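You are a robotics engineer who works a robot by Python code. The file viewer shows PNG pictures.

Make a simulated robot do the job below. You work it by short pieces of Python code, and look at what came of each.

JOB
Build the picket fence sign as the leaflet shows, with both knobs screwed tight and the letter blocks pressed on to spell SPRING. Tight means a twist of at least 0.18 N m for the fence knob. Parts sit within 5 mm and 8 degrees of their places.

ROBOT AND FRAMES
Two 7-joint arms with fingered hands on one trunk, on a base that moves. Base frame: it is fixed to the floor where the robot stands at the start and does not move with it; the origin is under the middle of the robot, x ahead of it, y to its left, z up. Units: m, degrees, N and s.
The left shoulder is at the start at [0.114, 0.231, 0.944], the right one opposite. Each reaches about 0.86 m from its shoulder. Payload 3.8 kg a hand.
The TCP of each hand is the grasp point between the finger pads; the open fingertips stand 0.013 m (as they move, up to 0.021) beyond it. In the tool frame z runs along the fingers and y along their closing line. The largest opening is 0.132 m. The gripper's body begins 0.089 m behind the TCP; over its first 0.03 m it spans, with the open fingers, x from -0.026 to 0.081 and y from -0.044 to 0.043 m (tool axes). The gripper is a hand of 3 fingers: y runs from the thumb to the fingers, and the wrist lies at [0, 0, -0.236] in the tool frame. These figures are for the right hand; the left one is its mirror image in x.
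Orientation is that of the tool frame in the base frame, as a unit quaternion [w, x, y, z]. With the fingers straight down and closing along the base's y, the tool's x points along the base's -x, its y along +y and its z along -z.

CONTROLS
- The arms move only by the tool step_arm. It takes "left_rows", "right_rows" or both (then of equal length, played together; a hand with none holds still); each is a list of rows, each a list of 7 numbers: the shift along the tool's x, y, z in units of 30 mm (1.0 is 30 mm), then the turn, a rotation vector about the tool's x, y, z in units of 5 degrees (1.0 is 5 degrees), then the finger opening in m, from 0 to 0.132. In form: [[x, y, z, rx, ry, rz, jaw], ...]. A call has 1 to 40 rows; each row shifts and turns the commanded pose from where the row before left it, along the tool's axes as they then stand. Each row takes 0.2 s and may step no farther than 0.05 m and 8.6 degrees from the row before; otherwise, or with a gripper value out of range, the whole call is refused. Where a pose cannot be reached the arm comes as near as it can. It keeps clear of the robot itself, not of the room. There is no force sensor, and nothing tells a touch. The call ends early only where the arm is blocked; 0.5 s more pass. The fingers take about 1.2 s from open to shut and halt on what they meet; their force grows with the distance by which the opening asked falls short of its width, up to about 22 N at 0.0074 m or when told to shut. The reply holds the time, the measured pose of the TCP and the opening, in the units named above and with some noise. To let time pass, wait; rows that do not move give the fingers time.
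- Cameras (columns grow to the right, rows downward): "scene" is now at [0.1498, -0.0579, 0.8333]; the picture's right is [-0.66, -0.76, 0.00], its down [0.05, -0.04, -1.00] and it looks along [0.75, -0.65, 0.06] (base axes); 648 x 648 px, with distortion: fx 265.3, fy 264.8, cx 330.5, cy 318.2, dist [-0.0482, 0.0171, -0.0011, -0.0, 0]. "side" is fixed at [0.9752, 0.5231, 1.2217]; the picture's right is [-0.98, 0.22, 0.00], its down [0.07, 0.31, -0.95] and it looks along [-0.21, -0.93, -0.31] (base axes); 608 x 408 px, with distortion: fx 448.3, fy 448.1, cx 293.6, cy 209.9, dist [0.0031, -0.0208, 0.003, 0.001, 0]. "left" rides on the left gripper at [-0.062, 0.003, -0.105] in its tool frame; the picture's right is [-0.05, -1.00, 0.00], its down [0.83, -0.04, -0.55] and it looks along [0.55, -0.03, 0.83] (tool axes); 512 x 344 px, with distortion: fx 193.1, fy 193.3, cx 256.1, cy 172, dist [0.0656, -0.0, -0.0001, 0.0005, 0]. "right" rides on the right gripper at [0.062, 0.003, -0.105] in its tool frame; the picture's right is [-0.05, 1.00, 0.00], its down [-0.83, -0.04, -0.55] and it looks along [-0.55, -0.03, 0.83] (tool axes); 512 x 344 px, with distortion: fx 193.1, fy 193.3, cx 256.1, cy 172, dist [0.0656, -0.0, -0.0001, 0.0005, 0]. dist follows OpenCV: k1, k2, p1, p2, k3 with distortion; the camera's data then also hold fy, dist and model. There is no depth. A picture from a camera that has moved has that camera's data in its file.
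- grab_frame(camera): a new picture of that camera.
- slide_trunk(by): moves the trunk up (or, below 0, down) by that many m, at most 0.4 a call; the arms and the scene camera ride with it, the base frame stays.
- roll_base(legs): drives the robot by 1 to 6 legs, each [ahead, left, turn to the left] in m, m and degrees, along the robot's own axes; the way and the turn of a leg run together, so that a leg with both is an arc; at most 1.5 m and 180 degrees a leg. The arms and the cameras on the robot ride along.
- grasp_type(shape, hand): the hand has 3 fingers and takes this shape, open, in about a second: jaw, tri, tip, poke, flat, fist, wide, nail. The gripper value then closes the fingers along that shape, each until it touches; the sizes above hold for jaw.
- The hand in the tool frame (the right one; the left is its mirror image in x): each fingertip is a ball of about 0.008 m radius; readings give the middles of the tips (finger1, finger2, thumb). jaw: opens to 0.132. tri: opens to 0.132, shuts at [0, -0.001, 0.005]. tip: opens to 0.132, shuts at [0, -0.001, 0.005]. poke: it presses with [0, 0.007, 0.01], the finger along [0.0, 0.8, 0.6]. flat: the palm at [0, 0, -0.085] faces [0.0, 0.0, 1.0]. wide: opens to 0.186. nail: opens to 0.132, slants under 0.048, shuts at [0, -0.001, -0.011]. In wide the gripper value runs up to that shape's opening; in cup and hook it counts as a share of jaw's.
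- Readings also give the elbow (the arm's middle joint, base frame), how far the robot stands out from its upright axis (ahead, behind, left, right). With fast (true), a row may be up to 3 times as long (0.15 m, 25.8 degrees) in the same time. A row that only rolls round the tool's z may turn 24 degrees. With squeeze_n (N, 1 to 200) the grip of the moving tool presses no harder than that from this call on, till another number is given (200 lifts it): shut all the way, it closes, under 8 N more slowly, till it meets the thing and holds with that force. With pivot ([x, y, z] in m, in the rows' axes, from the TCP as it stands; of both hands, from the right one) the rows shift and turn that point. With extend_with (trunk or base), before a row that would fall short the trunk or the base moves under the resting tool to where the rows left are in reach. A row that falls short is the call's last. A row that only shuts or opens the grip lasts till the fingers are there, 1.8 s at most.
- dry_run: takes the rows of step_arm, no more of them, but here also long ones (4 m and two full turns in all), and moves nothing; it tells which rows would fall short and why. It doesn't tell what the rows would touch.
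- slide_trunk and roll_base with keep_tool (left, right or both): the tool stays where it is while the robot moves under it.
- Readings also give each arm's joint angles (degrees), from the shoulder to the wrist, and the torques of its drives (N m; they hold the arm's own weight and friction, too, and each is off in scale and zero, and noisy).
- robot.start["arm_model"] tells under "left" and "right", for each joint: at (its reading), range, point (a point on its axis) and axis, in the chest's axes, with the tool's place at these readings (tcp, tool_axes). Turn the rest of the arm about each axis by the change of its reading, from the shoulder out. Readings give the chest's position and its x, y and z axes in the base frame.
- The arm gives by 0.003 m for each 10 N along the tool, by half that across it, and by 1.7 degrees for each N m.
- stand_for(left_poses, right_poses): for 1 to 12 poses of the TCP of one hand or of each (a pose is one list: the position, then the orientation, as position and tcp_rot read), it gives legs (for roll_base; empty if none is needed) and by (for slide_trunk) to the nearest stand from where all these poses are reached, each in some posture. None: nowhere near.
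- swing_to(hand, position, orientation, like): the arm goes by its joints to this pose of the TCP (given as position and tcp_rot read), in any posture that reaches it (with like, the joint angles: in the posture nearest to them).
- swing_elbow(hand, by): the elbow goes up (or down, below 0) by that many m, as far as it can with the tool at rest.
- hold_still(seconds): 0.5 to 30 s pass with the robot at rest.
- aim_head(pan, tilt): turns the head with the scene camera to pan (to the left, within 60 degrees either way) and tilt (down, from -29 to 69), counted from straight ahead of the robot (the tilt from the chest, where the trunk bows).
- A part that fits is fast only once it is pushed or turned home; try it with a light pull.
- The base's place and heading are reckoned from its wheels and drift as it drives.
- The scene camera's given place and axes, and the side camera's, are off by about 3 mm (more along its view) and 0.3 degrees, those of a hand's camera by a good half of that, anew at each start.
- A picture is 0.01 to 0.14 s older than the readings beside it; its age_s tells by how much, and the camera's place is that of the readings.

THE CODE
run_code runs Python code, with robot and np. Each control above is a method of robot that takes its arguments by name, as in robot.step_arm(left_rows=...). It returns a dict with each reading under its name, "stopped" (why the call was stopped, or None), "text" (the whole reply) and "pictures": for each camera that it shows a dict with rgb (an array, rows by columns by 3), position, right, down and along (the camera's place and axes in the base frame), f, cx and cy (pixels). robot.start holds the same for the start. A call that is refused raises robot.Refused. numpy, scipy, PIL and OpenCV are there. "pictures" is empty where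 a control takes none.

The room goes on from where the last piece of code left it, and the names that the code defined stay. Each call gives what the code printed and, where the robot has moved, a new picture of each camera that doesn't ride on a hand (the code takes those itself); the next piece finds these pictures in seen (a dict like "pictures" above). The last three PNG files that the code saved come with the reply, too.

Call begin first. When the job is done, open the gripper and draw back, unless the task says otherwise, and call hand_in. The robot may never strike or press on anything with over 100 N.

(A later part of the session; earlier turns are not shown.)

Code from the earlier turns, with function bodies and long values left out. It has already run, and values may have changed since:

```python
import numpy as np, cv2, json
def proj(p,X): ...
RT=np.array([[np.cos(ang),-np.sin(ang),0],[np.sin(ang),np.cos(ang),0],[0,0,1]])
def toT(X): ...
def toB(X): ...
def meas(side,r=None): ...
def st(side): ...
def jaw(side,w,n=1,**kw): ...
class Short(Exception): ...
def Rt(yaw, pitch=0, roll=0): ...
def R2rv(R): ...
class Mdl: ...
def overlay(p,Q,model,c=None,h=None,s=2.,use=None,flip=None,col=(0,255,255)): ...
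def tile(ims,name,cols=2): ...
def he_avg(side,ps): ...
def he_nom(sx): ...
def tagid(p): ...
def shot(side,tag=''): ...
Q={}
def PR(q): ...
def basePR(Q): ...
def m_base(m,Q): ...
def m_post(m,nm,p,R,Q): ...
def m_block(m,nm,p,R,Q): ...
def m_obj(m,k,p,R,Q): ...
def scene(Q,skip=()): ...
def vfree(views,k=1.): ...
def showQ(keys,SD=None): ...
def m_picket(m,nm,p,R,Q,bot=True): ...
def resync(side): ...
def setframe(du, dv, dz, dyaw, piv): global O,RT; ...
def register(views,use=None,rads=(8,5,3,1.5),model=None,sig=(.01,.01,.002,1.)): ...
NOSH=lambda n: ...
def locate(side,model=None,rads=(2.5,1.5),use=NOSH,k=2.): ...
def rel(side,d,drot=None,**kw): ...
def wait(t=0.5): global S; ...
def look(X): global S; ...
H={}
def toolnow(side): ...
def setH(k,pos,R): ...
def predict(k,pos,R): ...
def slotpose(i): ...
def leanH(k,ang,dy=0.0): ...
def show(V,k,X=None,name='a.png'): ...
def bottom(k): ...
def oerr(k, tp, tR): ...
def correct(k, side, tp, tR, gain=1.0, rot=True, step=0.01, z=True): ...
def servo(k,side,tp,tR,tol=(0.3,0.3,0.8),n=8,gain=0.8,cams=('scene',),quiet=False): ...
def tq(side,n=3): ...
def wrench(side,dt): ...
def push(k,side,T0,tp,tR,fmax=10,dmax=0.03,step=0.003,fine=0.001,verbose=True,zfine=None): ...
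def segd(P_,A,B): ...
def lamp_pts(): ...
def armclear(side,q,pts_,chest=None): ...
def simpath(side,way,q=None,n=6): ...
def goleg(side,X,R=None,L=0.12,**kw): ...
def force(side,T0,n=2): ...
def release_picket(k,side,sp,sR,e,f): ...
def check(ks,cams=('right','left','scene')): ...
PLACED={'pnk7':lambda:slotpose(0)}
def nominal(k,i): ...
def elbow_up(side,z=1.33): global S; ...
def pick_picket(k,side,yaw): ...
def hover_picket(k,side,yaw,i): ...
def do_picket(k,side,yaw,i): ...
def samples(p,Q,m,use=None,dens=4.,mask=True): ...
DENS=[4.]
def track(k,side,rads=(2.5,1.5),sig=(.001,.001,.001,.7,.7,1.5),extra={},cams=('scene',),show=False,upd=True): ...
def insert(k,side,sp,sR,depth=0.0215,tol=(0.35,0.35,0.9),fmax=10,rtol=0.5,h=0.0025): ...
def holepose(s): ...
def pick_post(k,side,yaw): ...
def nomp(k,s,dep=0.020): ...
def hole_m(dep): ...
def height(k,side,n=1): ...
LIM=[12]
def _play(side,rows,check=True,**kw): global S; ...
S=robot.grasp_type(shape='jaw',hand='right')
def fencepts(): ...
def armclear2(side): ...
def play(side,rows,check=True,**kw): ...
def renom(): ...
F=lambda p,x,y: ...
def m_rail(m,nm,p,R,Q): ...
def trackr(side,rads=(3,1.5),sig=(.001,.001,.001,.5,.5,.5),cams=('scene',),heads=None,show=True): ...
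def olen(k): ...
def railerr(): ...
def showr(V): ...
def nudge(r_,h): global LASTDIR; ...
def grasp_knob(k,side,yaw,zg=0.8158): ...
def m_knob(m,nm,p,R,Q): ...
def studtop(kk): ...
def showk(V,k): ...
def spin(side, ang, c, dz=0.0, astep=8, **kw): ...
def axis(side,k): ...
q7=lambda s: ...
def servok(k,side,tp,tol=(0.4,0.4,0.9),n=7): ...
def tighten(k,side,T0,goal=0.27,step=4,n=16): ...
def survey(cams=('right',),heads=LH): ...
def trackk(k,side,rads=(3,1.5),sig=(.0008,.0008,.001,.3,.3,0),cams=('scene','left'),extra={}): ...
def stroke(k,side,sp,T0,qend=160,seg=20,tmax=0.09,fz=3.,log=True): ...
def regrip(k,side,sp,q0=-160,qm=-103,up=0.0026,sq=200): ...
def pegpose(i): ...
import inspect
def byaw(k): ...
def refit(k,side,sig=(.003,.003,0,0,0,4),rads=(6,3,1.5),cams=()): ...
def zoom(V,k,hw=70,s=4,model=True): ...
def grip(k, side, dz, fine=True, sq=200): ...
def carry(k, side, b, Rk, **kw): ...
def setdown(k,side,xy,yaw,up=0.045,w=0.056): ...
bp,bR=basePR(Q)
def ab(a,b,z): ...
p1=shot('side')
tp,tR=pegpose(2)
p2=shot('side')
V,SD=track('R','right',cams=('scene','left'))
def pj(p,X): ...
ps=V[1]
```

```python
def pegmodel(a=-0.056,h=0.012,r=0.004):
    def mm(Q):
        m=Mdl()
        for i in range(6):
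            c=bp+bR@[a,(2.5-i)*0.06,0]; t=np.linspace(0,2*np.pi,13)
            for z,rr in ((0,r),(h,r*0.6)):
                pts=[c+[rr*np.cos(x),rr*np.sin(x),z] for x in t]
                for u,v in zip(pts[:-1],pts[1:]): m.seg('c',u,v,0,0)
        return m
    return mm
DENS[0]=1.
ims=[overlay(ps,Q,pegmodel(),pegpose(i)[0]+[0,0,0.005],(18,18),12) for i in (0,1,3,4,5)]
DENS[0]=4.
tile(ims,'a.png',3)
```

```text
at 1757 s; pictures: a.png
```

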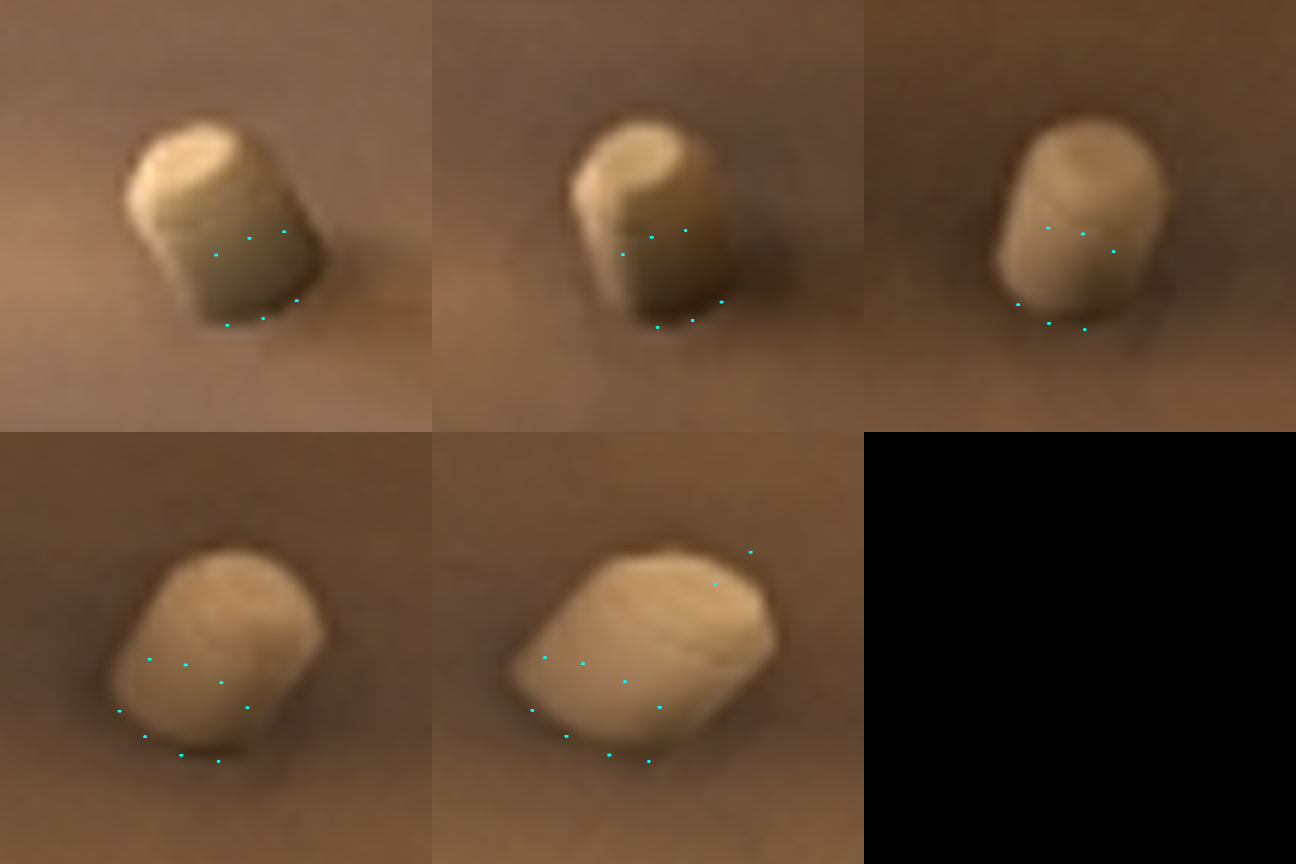

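```python
Q['bd'][9]=-0.0558
tp,tR=pegpose(2)
correct('R','right',tp+[0,0,0.018],tR,rot=True,step=0.005); wait()
ok,V=servo('R','right',tp+[0,0,0.0125],tR,tol=(0.3,0.3,0.9)); print(ok)
T0=tq('right',3)
f=push('R','right',T0,tp,tR,fmax=8,dmax=0.016,step=0.0015,fine=0.001)
V,SD=track('R','right'); print(oerr('R',tp,tR),H['R'][0])
tile([overlay(V[1],Q,None,Q['R'][:3]-[0,0,0.02],(100,70),5),overlay(shot('side'),Q,None,Q['R'][:3],(50,35),10)],'a.png',1)
```

```text
servo [0.61 0.77 5.66] [-0.19  0.08 -0.33]
  servo [ 0.49 -0.34  0.29] [-0.23  0.29 -0.38]
  servo [0.41 0.68 0.26] [-0.34  0.29 -0.43]
  servo [0.6  0.65 0.24] [-0.15 -0.07 -0.58]
  servo [-0.34 -0.42  0.26] [-0.11 -0.15 -0.59]
  servo [-0.31 -0.4   0.25] [-0.06 -0.15 -0.56]
  servo [ 0.32 -0.31 -0.31] [-0.01 -0.14 -0.52]
  servo [ 0.4  -0.33 -0.31] [-0.04 -0.18 -0.53]
False
  d 0.0 z 11.9 F [ 0.  -0.3  0.2] [0.07 0.03 0.  ]
  d 1.5 z 10.9 F [ 0.4 -1.2  0.6] [0.25 0.14 0.02]
  d 3.0 z 8.8 F [-0.4  1.  -0.3] [-0.11 -0.07 -0.01]
  d 4.5 z 7.5 F [-0.7  0.6 -0.7] [ 0.04 -0.12 -0.02]
  d 6.0 z 6.8 F [-0.4 -0.1 -0. ] [ 0.1  -0.01  0.01]
  d 7.5 z 6.4 F [-2.3 -0.6 -0.8] [ 0.03 -0.06 -0.01]
  d 9.0 z 3.9 F [-1.5 -1.  -0.3] [0.11 0.08 0.  ]
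  d 10.5 z 2.8 F [-1.2 -0.3 -0.3] [-0.02 -0.   -0.  ]
  d 12.0 z 1.1 F [-0.8 -0.7 -0. ] [ 0.11 -0.01 -0.  ]
  d 13.5 z 0.7 F [-1.5 -0.8 -2.8] [0.26 0.05 0.02]
  d 14.5 z 0.6 F [ 0.   0.6 -6.8] [-0.01 -0.01  0.  ]
  d 15.5 z 0.4 F [ 0.1 -0.  -9.3] [ 0.19 -0.01 -0.  ]
(array([0.3424, 0.1394, 0.6211]), array([ 0.1524, -0.5263, -0.4499])) [ 0.0003 -0.0001 -0.0067]
at 1779 s; pictures: scene, side, a.png
```

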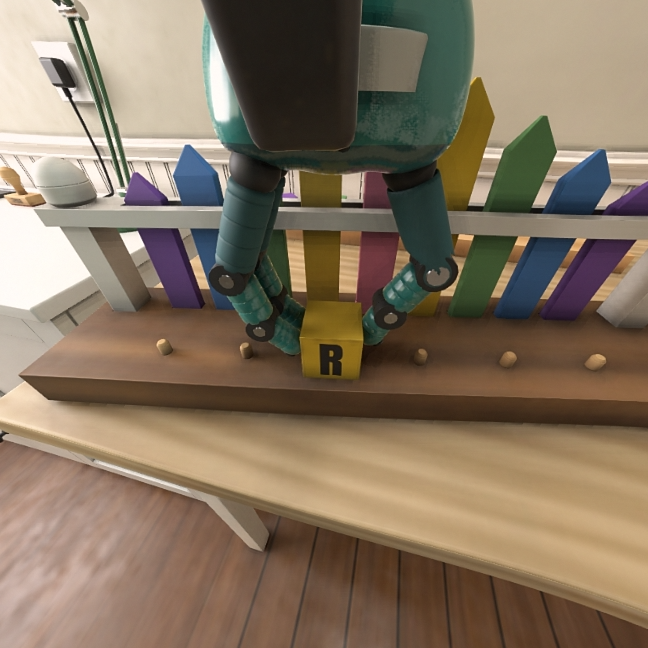

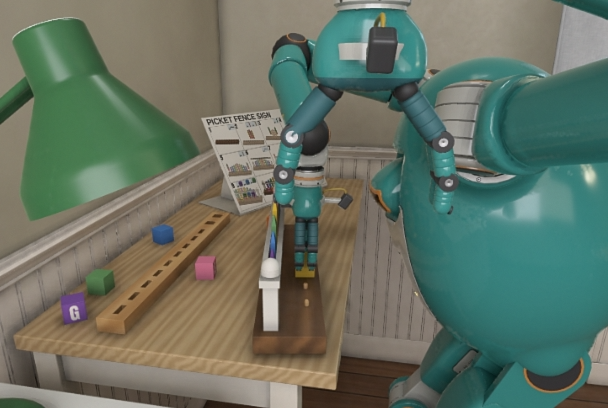

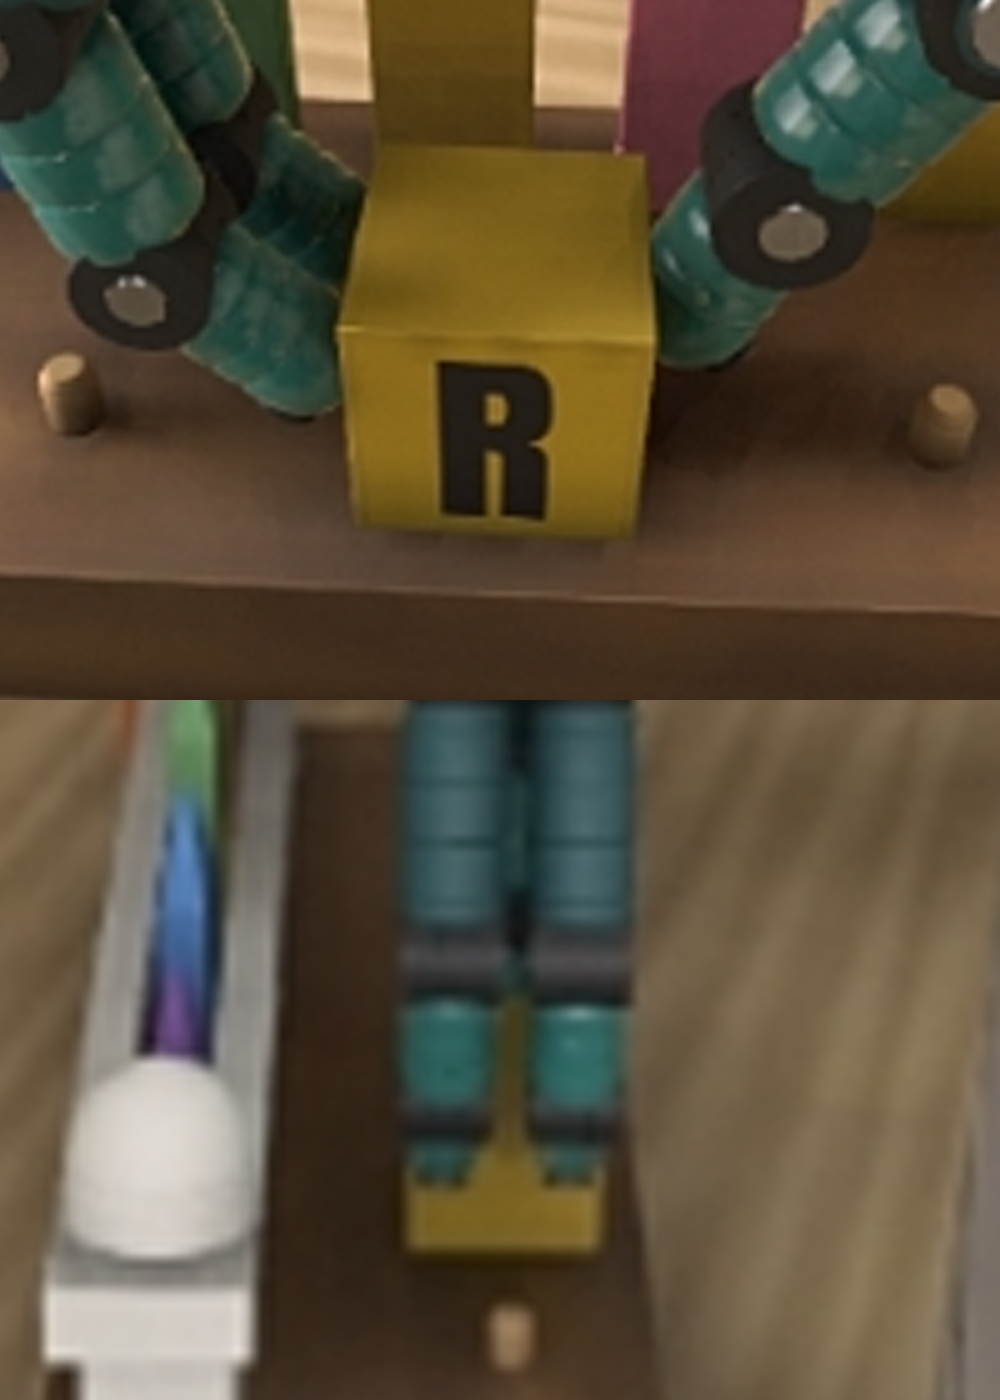

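```python
f=push('R','right',T0,tp,tR,fmax=15,dmax=0.004,step=0.001,fine=0.001)
wait(); V,SD=track('R','right'); print(oerr('R',tp,tR),H['R'][0])
def pull(k,side,T0,tp,tR,fmax=3.5,dmax=0.010,zmax=2.5):
    d=0
    while d<dmax:
        f=force(side,T0); pos,R=meas(side); predict(k,toT(pos),RT.T@R); z=oerr(k,tp,tR)[0][2]
        print('  up %.1f z %.1f F'%(d*1000,z),f[0].round(1))
        if f[0][2]>fmax or z>zmax: break
        s=0.0015 if f[0][2]<-5 else 0.0008
        rel(side,[0,0,s]); d+=s
    track(k,side); print('  after pull',oerr(k,tp,tR)[0].round(2)); return f
f=pull('R','right',T0,tp,tR)
```

```text
d 0.0 z 0.9 F [ 0.2  0.1 -9.6] [ 0.18 -0.02  0.  ]
  d 1.0 z 0.7 F [  0.3   0.6 -12.4] [ 0.16 -0.01  0.  ]
  d 2.0 z 0.1 F [  0.4   0.9 -15.6] [ 0.19 -0.    0.01]
(array([0.391 , 0.1725, 0.6124]), array([ 0.1692, -0.5833, -0.3803])) [ 0.0003 -0.0001 -0.0071]
  up 0.0 z 0.5 F [  0.3   1.  -15.7]
  up 1.5 z 0.6 F [  0.4   1.  -13.5]
  up 3.0 z 0.8 F [ 0.1  0.6 -7.9]
  up 4.5 z 1.0 F [ 0.  -0.  -4.2]
  up 5.3 z 1.2 F [-0.  -0.3 -1. ]
  up 6.1 z 1.4 F [-0.1 -0.3  2.8]
  up 6.9 z 2.5 F [-0.6  1.8  8. ]
  after pull [0.37 0.15 0.61]
at 1788 s; pictures: scene, side
```

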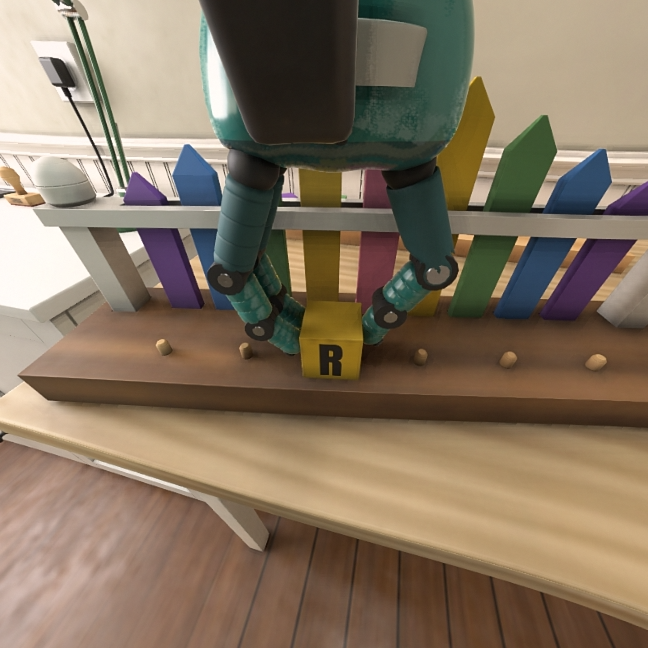

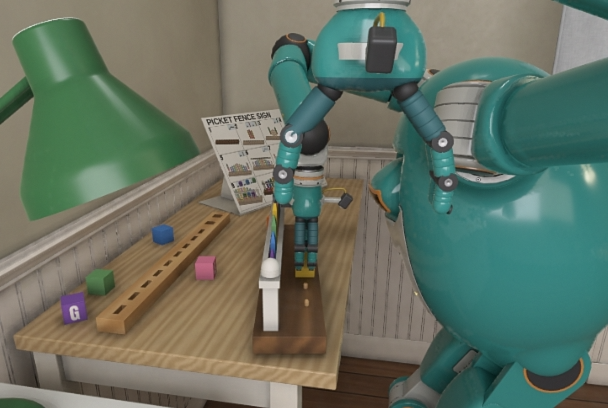

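```python
rel('right',[0,0,-0.0015]); f=push('R','right',T0,tp,tR,fmax=9,dmax=0.006,step=0.001,fine=0.001)
rel('right',[0,0,0.0025]); print(force('right',T0)[0])
jaw('right',0.042,n=3); rel('right',[0,0,0.02],step=0.006); rel('right',[-0.006,-0.001,0.02],step=0.01); wait()
PLACED['R']=lambda:pegpose(2)
V=check(['R'],cams=('right','scene'))
tile([overlay(V[0],Q,scene,None,None,2),overlay(V[1],Q,scene,Q['R'][:3]-[0,0,0.02],(128,80),4)],'a.png',1)
```

```text
d 0.0 z 1.0 F [-2.4  0.2  1.9] [-0.14  0.1   0.02]
  d 1.0 z 1.0 F [-3.  -0.7  1.3] [0.05 0.07 0.01]
  d 2.0 z 0.7 F [-1.1  0.6 -7. ] [ 0.06 -0.08 -0.03]
  d 3.0 z 0.5 F [-1.2  0.1 -8.8] [ 0.33 -0.04  0.01]
  d 4.0 z 0.3 F [ -0.9   0.4 -11.9] [ 0.28 -0.01  0.  ]
[-0.9118  0.4026 -3.7202]
 base shift mm [-0.36 -0.37] deg -0.02
  R [-0.3  0.1  0.8] [ 0.07 -0.01 -0.82]
at 1798 s; pictures: scene, side, a.png
```

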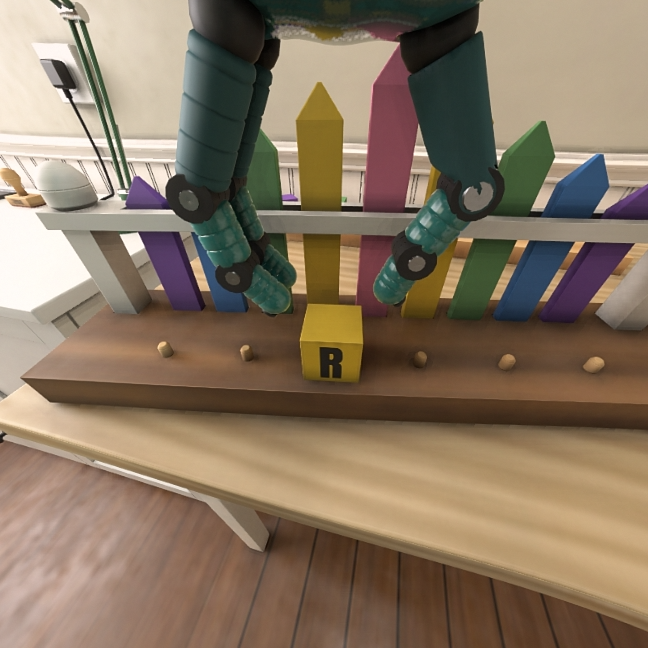

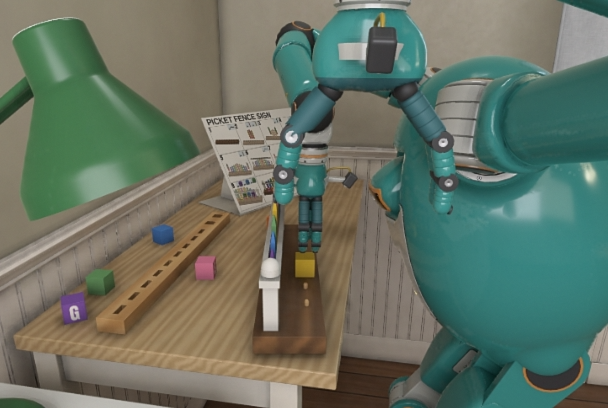

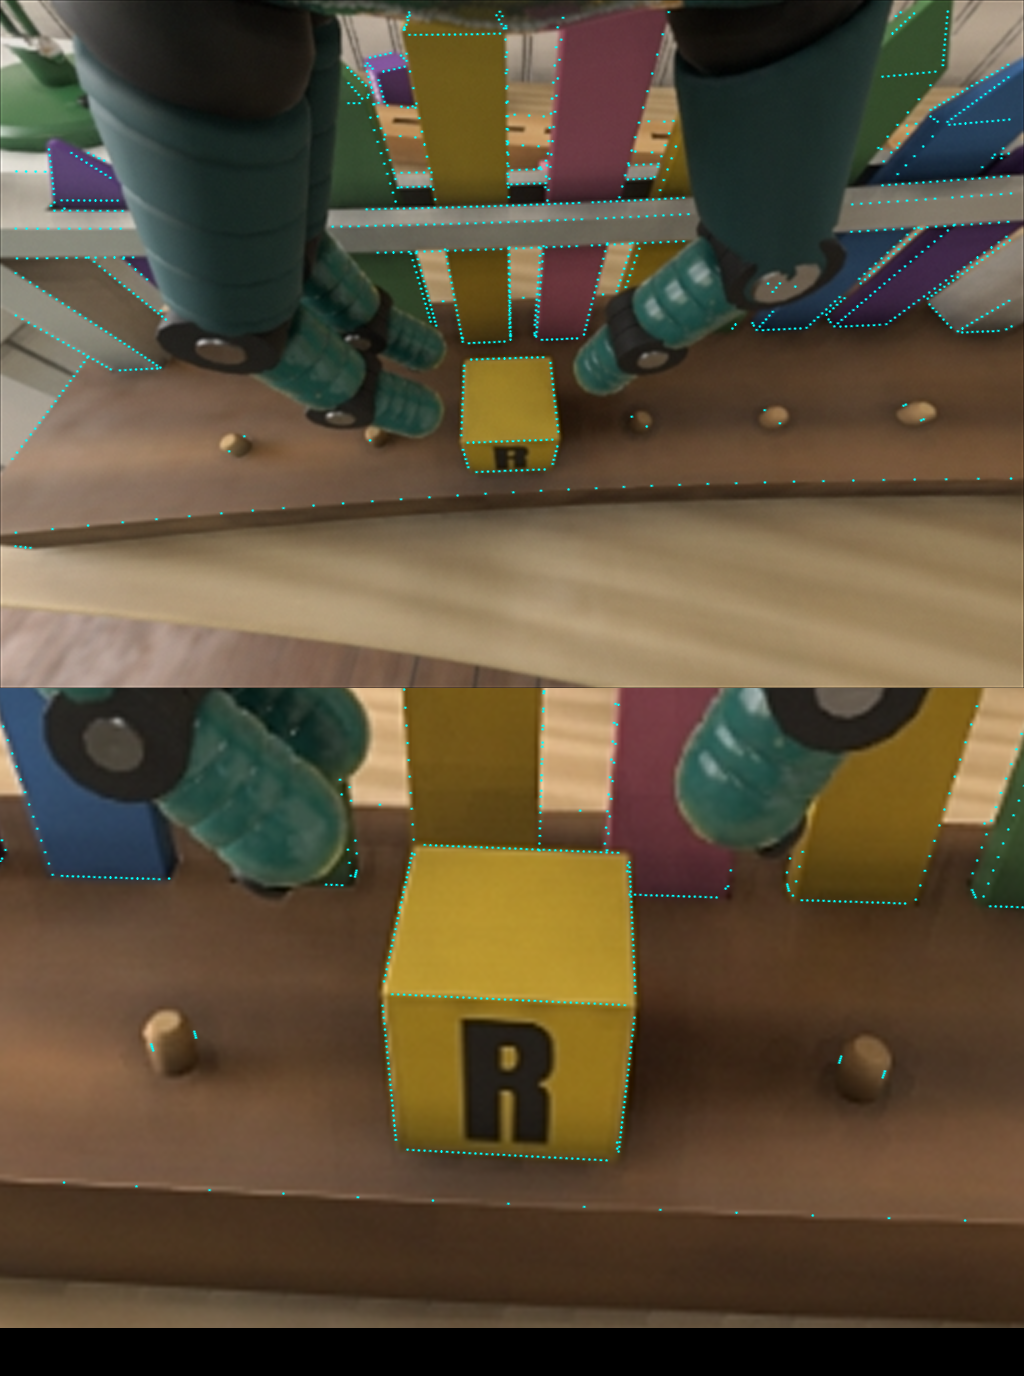

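```python
goleg('right',ab(-0.066,-0.17,0.91),Rt(10.9),jaw=0.056)
goleg('right',[0.135,-0.60,0.91])
c=Q['P'][:3].copy()
goleg('right',[0.20,-0.59,0.90],Rt(byaw('P')),astep=8)
goleg('right',[c[0],c[1],0.882],step=0.02); wait(); st('right')
look(c)
pos,R,V=refit('P','right',cams=('scene',))
V2=grip('P','right',0.002,fine=False)
rel('right',[0,-0.003,0.02],step=0.008); wait(); V3,SD=track('P','right'); print(H['P'][0].round(4), R2rv(H['P'][1]@np.diag([-1,1,-1])).round(2))
tile([overlay(V3[0],Q,scene,None,None,2),overlay(V3[1],Q,scene,Q['P'][:3]+[0,0,0.04],(100,70),5)],'a.png',1)
```

```text
right T [ 0.2123 -0.5427  0.8814] err mm [-1.   0.7 -0.6] deg [-0.03 -0.41 -0.07] w 0.0558 q [116.7, 81.0, -105.8, 119.4, 97.0, -66.5, -111.5] elb [ 0.05 -0.77  1.23]
 refit P moved [ 0.2 -0.3  0. ] [ 0.   0.  -0.3] | rel tool mm [ 0.6 -0.9 44.8] yaw 80.8
 refit P moved [0.  0.1 0. ] [0.  0.  0.1] | rel tool mm [ 0.6 -0.9 44.8] yaw 80.9
 refit P moved [ 0.  -0.1  0. ] [0.  0.  0.1] | rel tool mm [-1.2  0.8 15.6] yaw 81.0
 F before grip [-1.7 -0.6  0.9]
 width 0.0312
 refit P moved [1.4 0.3 0.5] [-0.5  0.6  1.2] | rel tool mm [-0.2 -0.8 -1.6] yaw 82.2
[-0.     -0.0008 -0.0019] [-0.32  0.89 -1.45]
at 1816 s; pictures: scene, side, a.png
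```

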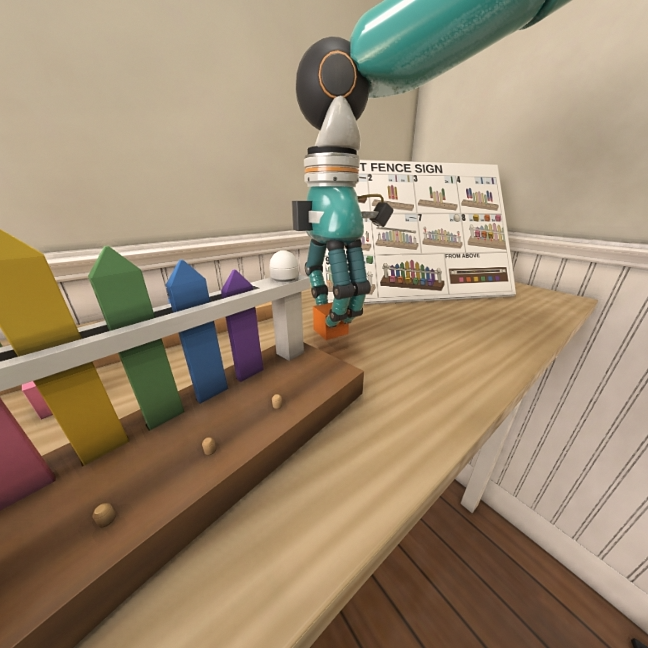

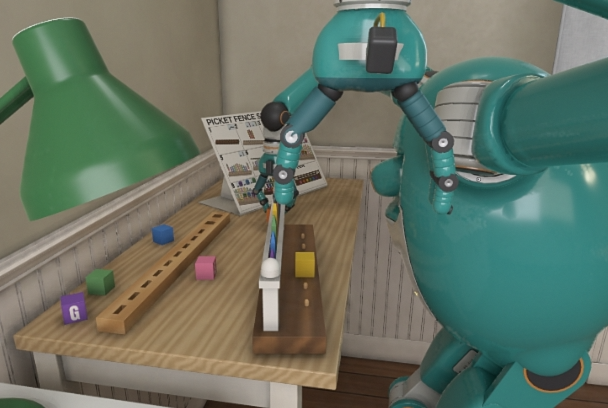

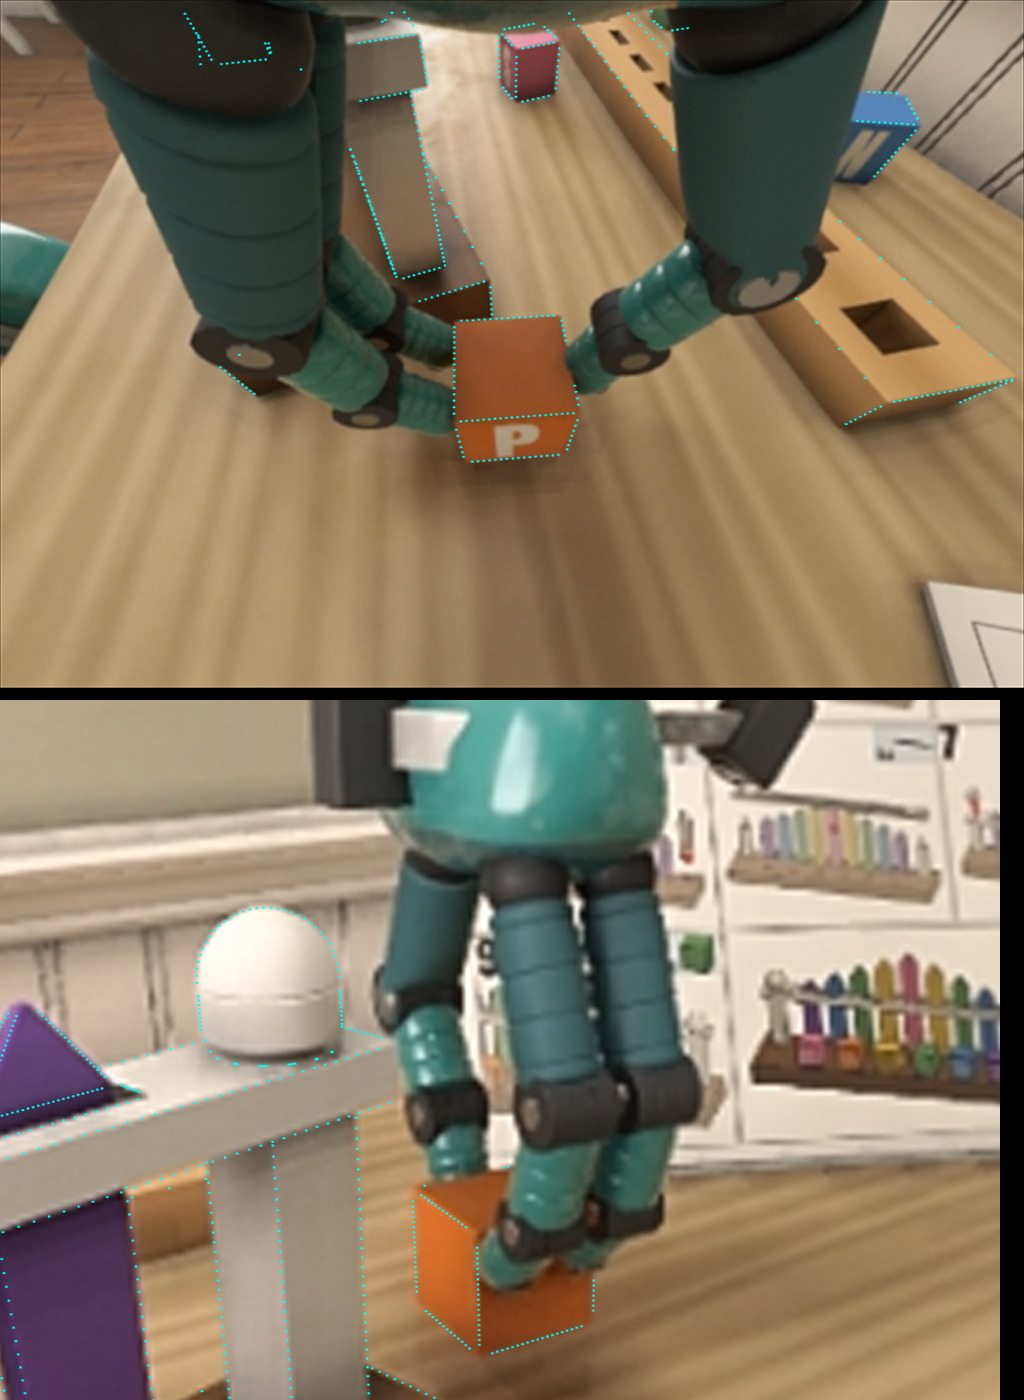

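```python
def topeg(k,i):
    tp,tR=pegpose(i); b=(2.5-i)*0.06
    look(ab(-0.056,b,0.86))
    carry(k,'right',ab(-0.065,b,0.885),tR,step=0.02); wait()
    track(k,'right',rads=(4,2,1.5)); print(oerr(k,tp,tR))
    correct(k,'right',tp+[0,0,0.035]-bR[:,0]*0.002,tR,rot=True,step=0.006); wait(); track(k,'right')
    e=oerr(k,tp,tR); print(e); assert np.abs(e[0][:2]).max()<5
    correct(k,'right',tp+[0,0,0.017],tR,rot=np.abs(e[1]).max()>0.8,step=0.005); wait()
    ok,V=servo(k,'right',tp+[0,0,0.013],tR,tol=(0.5,0.5,1.0),gain=0.7,quiet=True); print(ok,oerr(k,tp,tR)); st('right')
    return V
goleg('right',[0.205,-0.60,0.90],step=0.02)
goleg('right',[0.135,-0.605,0.92],Rt(10.9),astep=8)
goleg('right',ab(-0.066,-0.17,0.92))
V=topeg('P',1)
tile([overlay(V[1],Q,scene,Q['P'][:3]-[0,0,0.02],(128,80),4),overlay(shot('side'),Q,None,Q['P'][:3]+[0,0,0.1],(128,100),4)],'a.png',1)
```

```text
(array([-8.2281, -0.2182, 50.2591]), array([-0.5497, -0.8525,  0.2139]))
(array([-2.4442, -0.342 , 35.3399]), array([-0.2429, -0.1777,  0.187 ]))
True (array([-0.0002,  0.2099, 13.353 ]), array([-0.2548, -0.1371,  0.1227]))
right T [ 0.0728 -0.1787  0.8799] err mm [-0.2 -0.4 -0.8] deg [-0.04 -0.2   0.26] w 0.0312 q [129.0, 19.3, -95.2, 108.4, 101.6, -64.6, 12.9] elb [ 0.15 -0.44  1.24]
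at 1833 s; pictures: scene, side, a.png
```

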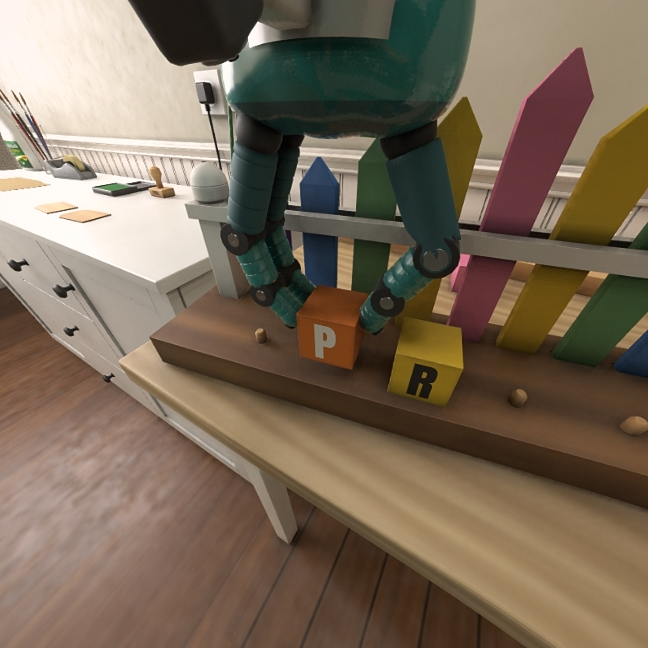

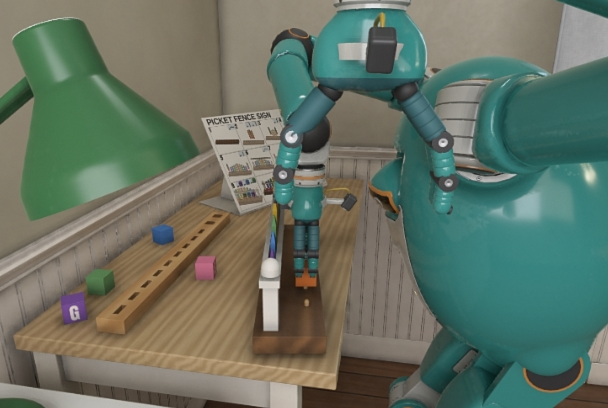

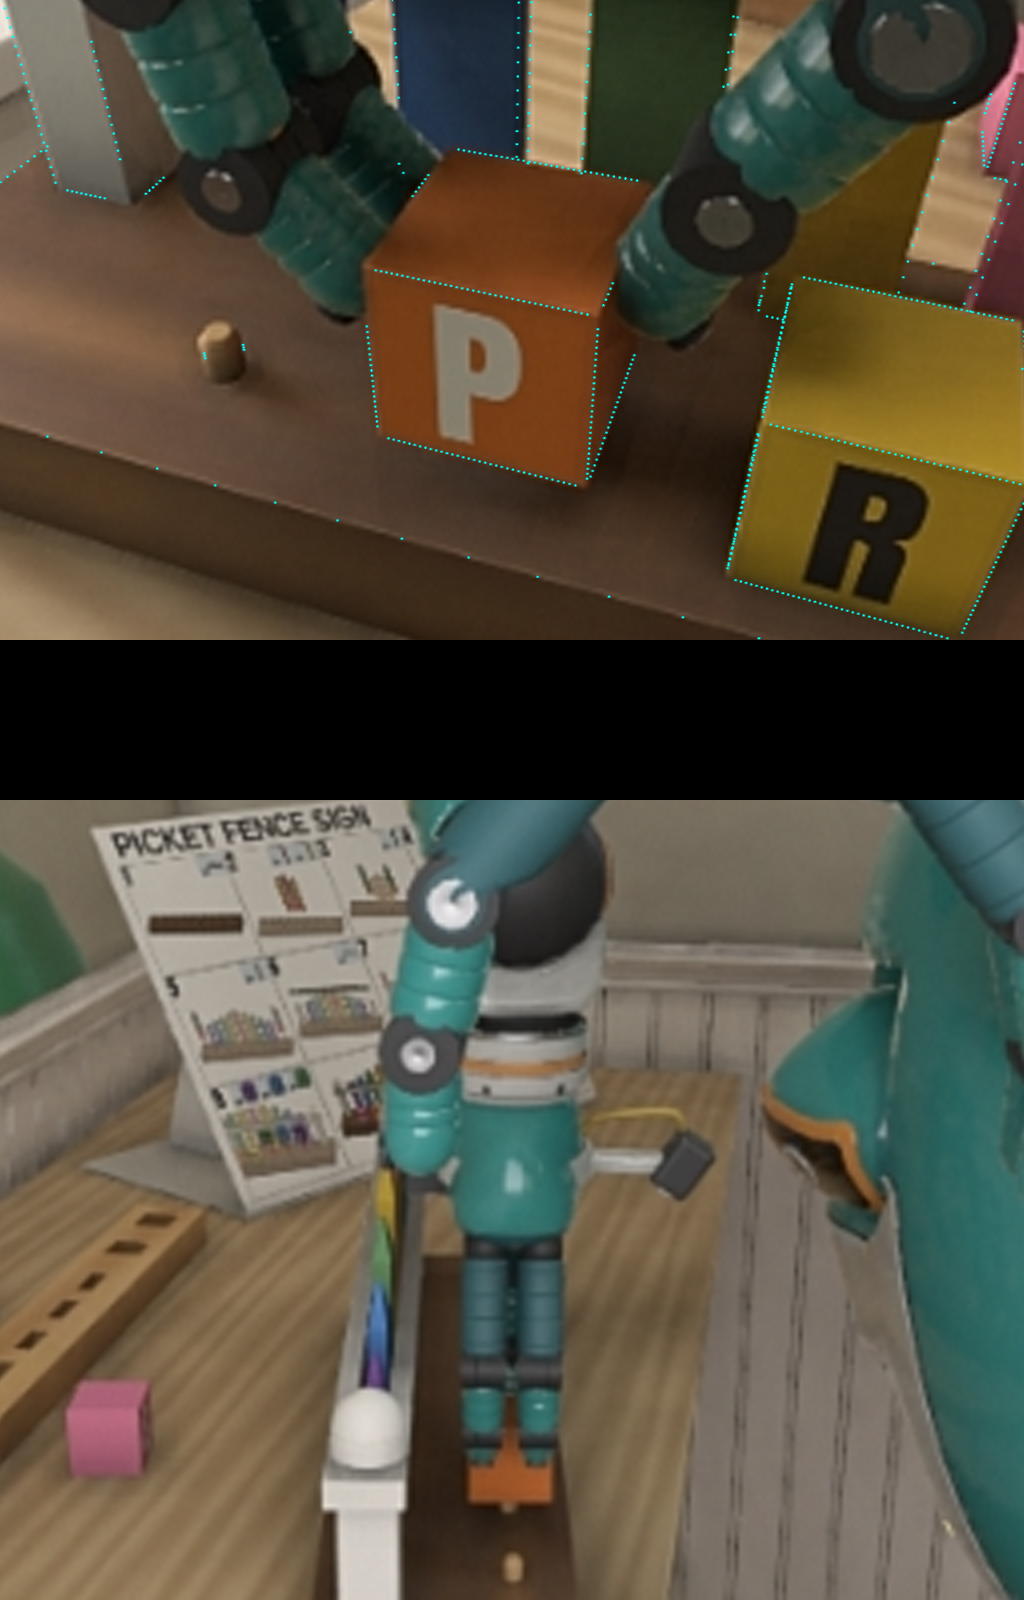

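```python
def press(k,i,fm=15):
    tp,tR=pegpose(i); T0=tq('right',3)
    f=push(k,'right',T0,tp,tR,fmax=5,dmax=0.019,step=0.002,fine=0.001,zfine=2.5)
    V,SD=track(k,'right'); e=oerr(k,tp,tR); print(' first stop',e[0].round(2),e[1].round(2),H[k][0])
    if e[0][2]>1.6: raise Short('stopped high')
    f=push(k,'right',T0,tp,tR,fmax=fm,dmax=0.006,step=0.001,fine=0.001); wait()
    V,SD=track(k,'right'); e=oerr(k,tp,tR); print(' pressed',e[0].round(2),e[1].round(2),H[k][0])
    return T0,V
def pull(k,side,T0,tp,tR,fmax=2.2,dmax=0.010,zmax=3.0):
    d=0
    while d<dmax:
        f=force(side,T0); pos,R=meas(side); predict(k,toT(pos),RT.T@R); z=oerr(k,tp,tR)[0][2]
        print('  up %.1f z %.1f F'%(d*1000,z),f[0].round(1))
        if f[0][2]>fmax or z>zmax: break
        s=0.0015 if f[0][2]<-6 else 0.0006
        rel(side,[0,0,s]); d+=s
    track(k,side); print('  after pull',oerr(k,tp,tR)[0].round(2)); return f
tp,tR=pegpose(1)
T0,V=press('P',1)
f=pull('P','right',T0,tp,tR)
tile([overlay(V[1],Q,None,Q['P'][:3]-[0,0,0.01],(100,70),5)],'a.png',1)
```

```text
d 0.0 z 13.7 F [ 0.1 -0.2  0.1] [0.05 0.04 0.  ]
  d 2.0 z 11.1 F [-0.2 -0.4  0.1] [ 0.09 -0.03  0.  ]
  d 4.0 z 9.3 F [-0.3 -0.  -0.1] [-0.02 -0.05  0.02]
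  d 6.0 z 8.6 F [-0.4  0.5 -0.4] [-0.12 -0.08 -0.  ]
  d 8.0 z 6.1 F [-0.4 -0.3  0.2] [ 0.07 -0.09  0.  ]
  d 10.0 z 3.9 F [-0.4 -0.2  0. ] [ 0.03 -0.09  0.  ]
  d 12.0 z 1.2 F [-0.3 -0.9  0.3] [ 0.27 -0.04  0.02]
  d 13.0 z 0.4 F [-0.3 -0.1 -1.2] [-0.04 -0.17  0.01]
  d 14.0 z 0.3 F [-0.2 -0.4 -3.5] [ 0.09 -0.04  0.01]
  d 15.0 z 0.1 F [-0.1 -0.1 -6.3] [ 0.13 -0.07 -0.  ]
 first stop [ 0.19 -0.01  0.54] [-0.14 -0.45  0.13] [ 0.0001 -0.0007 -0.0025]
  d 0.0 z 0.5 F [-0.1  0.  -6.5] [ 0.12 -0.07 -0.  ]
  d 1.0 z 0.4 F [  0.2   1.1 -10.5] [ 0.03 -0.09 -0.03]
  d 2.0 z 0.4 F [-0.   0.4 -9.3] [ 0.13 -0.1  -0.01]
  d 3.0 z 0.8 F [  0.2   0.7 -12.2] [ 0.14 -0.07 -0.01]
  d 4.0 z 0.6 F [  0.4   1.1 -15.3] [ 0.14 -0.07 -0.01]
 pressed [ 0.29 -0.    0.53] [-0.15 -0.59  0.08] [ 0.0001 -0.0008 -0.003 ]
  up 0.0 z 1.1 F [  0.4   1.1 -15.4]
  up 1.5 z 1.2 F [  0.3   1.2 -13.3]
  up 3.0 z 1.5 F [-0.1  0.7 -7.1]
  up 4.5 z 1.6 F [-0.3  0.1 -4.1]
  up 5.1 z 1.5 F [-0.4 -0.3 -3.8]
  up 5.7 z 2.3 F [-0.6 -1.3 -0.1]
  up 6.3 z 2.3 F [-0.6 -0.  -0.2]
  up 6.9 z 2.3 F [-0.6 -0.2 -0.4]
  up 7.5 z 1.2 F [-0.6 -1.   0.6]
  up 8.1 z 3.3 F [-0.1 -0.5 -0. ]
  after pull [ 0.49 -0.26  2.43]
at 1860 s; pictures: scene, side, a.png
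```

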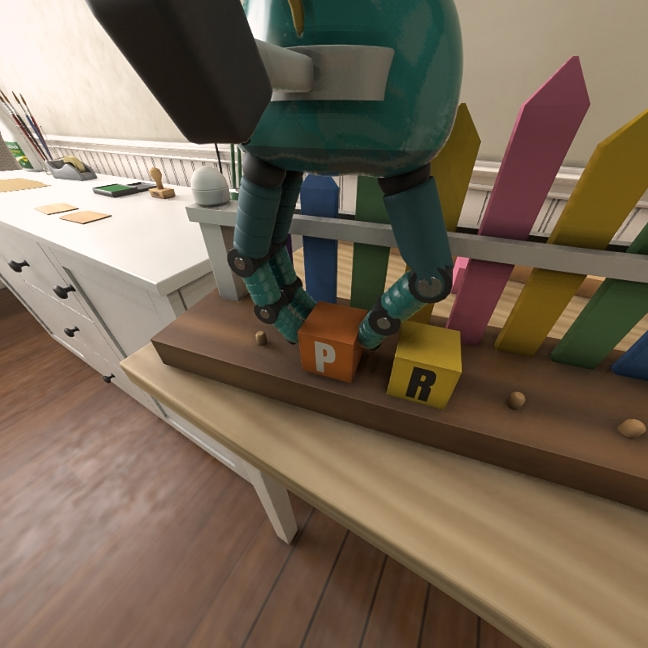

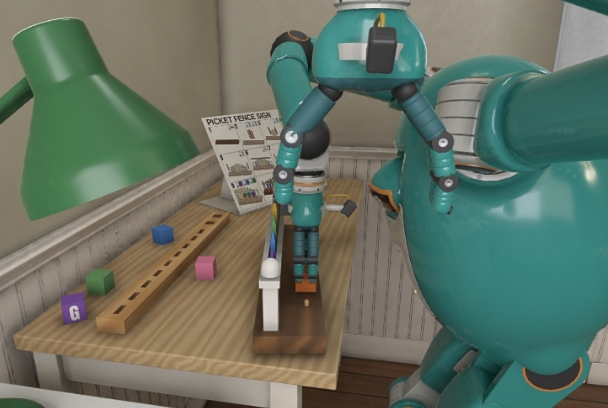

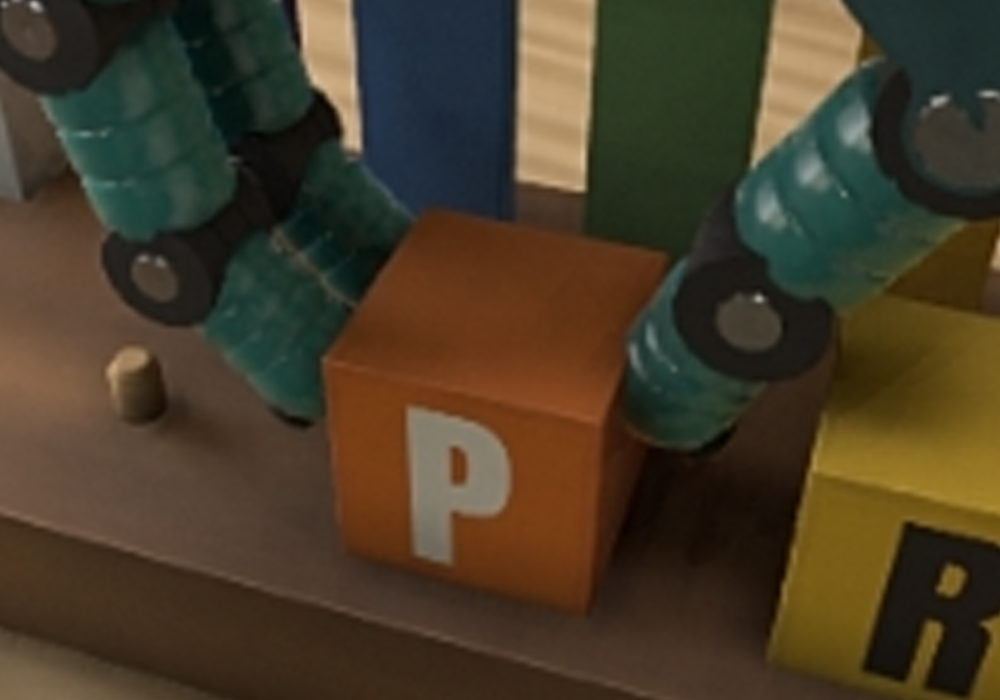

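```python
f=push('P','right',T0,tp,tR,fmax=19.5,dmax=0.012,step=0.0015,fine=0.001); wait()
V,SD=track('P','right'); e=oerr('P',tp,tR); print(' pressed',e[0].round(2),e[1].round(2),H['P'][0])
f=pull('P','right',T0,tp,tR,dmax=0.012)
```

```text
d 0.0 z 2.6 F [-0.4 -0.1 -0.3] [ 0.03 -0.08 -0.  ]
  d 1.5 z 2.8 F [-0.6 -0.1 -0.2] [ 0.01 -0.14  0.  ]
  d 3.0 z 0.5 F [-0.6 -1.4 -2.2] [ 0.33 -0.04  0.01]
  d 4.0 z 0.2 F [-0.6 -0.8 -5.9] [ 0.3  -0.06 -0.  ]
  d 5.0 z -0.0 F [-0.3 -0.2 -9.2] [ 0.23 -0.02  0.  ]
  d 6.0 z -0.4 F [ -0.1   0.4 -12.4] [ 0.18 -0.05 -0.  ]
  d 7.0 z -0.3 F [ -0.1   0.8 -12.6] [ 0.1  -0.09 -0.01]
  d 8.0 z -0.6 F [  1.3   1.9 -15.6] [ 0.1  -0.21 -0.01]
  d 9.0 z -0.8 F [  1.8   2.6 -18.7] [ 0.06 -0.23 -0.02]
  d 10.0 z -0.9 F [  0.6   1.5 -18.7] [ 0.18 -0.08 -0.02]
  d 11.0 z -0.4 F [  0.7   2.3 -21.3] [-0.14 -0.03 -0.02]
 pressed [ 0.55 -0.04  0.2 ] [-0.18 -0.57 -0.4 ] [ 0.0001 -0.0009 -0.0037]
  up 0.0 z 0.9 F [  0.7   1.2 -20.9]
  up 1.5 z 1.0 F [  0.4   1.9 -19.2]
  up 3.0 z 1.2 F [  0.3   1.1 -13.6]
  up 4.5 z 1.4 F [  0.    0.6 -10.2]
  up 6.0 z 1.5 F [-0.2  0.3 -7.3]
  up 7.5 z 0.4 F [-0.3 -0.  -4.4]
  up 8.1 z 0.7 F [-0.4  0.1 -1.2]
  up 8.7 z 0.8 F [-1.2 -1.2  0.1]
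  up 9.3 z 3.0 F [-0.7 -1.2  0.8]
  up 9.9 z 3.0 F [-0.6 -0.8  0.5]
  up 10.5 z 3.0 F [-0.7 -0.6  0. ]
  up 11.1 z 4.9 F [-0.4 -0.8  0.3]
  after pull [-0.21 -0.3   3.49]
at 1883 s; pictures: scene, side
```

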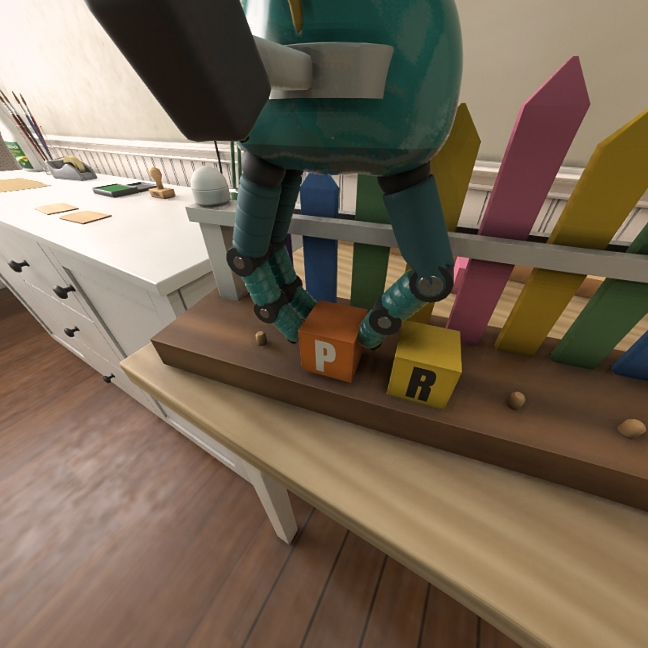

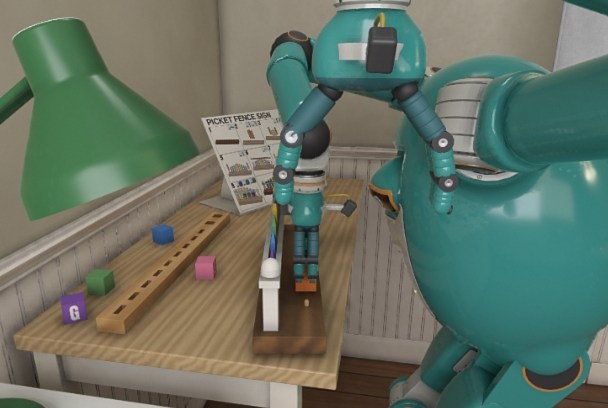

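```python
def release(k,i,T0,w=0.040,up=0.024):
    tp,tR=pegpose(i)
    f=push(k,'right',T0,tp,tR,fmax=2.5,dmax=0.008,step=0.001,fine=0.001,verbose=False); print(' rest',f[0].round(1))
    jaw('right',w,n=3); rel('right',[0,0,up],step=0.005); wait()
def toppress(k,i,F=32):
    tp,tR=pegpose(i); top=tp+[0,0,0.036]
    jaw('right',0.0,squeeze_n=200); wait()
    pos,R,p=locate('right'); rel('right',top+[0,0,0.017]-pos,step=0.005); wait()
    T0=tq('right',3); d=0; LIM[0]=24
    try:
        while d<0.028:
            f=force('right',T0); pos,R=meas('right'); print('  d %.1f tcp-top %.1f'%(d*1000,(toT(pos)[2]-top[2])*1000),f[0].round(1),f[1].round(2),S['right_gripper_width'])
            if -f[0][2]>F or np.hypot(*f[0][:2])>9: break
            s=0.002 if -f[0][2]<F-6 else 0.001
            rel('right',[0,0,-s],step=0.002); d+=s
        wait(); V=[shot('scene'),shot('right')]
        rel('right',[0,0,d+0.004],step=0.004)
    finally: LIM[0]=12
    wait(); return V
release('P',1,T0)
V=toppress('P',1,32)
PLACED['P']=lambda:pegpose(1)
V2=check(['P','R'],cams=('right','scene'))
tile([overlay(V[0],Q,None,Q['P'][:3]+[0,0,0.01],(100,80),5),overlay(V2[1],Q,scene,Q['P'][:3]+[0,0,0.01],(100,80),5)],'a.png',1)
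```

```text
rest [-0.1 -0.5 -3.8]
  d 0.0 tcp-top 16.7 [-0.2  0.2 -0.2] [-0.03 -0.04  0.  ] 0.0
  d 2.0 tcp-top 15.7 [-0.3  0.1 -0. ] [-0.02 -0.04 -0.  ] 0.0
  d 4.0 tcp-top 13.4 [-0.5  0.2 -0.1] [-0.06 -0.1   0.  ] 0.0
  d 6.0 tcp-top 12.8 [ 0.7 -0.4 -4.5] [0.03 0.07 0.03] 0.0
  d 8.0 tcp-top 11.8 [-0.3 -0.2 -7.9] [ 0.09 -0.01 -0.  ] 0.0
  d 10.0 tcp-top 11.7 [  0.8   0.2 -15.5] [0.14 0.   0.02] 0.0
  d 12.0 tcp-top 11.7 [  1.1   0.8 -18.6] [ 0.13 -0.02  0.01] 0.0
  d 14.0 tcp-top 11.6 [  1.4   1.3 -24.2] [ 0.2  -0.01  0.04] 0.0
  d 16.0 tcp-top 11.4 [  1.7   2.4 -33.2] [ 0.18 -0.05  0.03] 0.0
 base shift mm [-0.64 -0.11] deg -0.16
  P [0.3 0.2 0.9] [-0.25 -0.46 -0.54]
  R [-0.   0.4  1.1] [ 0.14 -0.16 -0.76]
at 1908 s; pictures: scene, side, a.png
```

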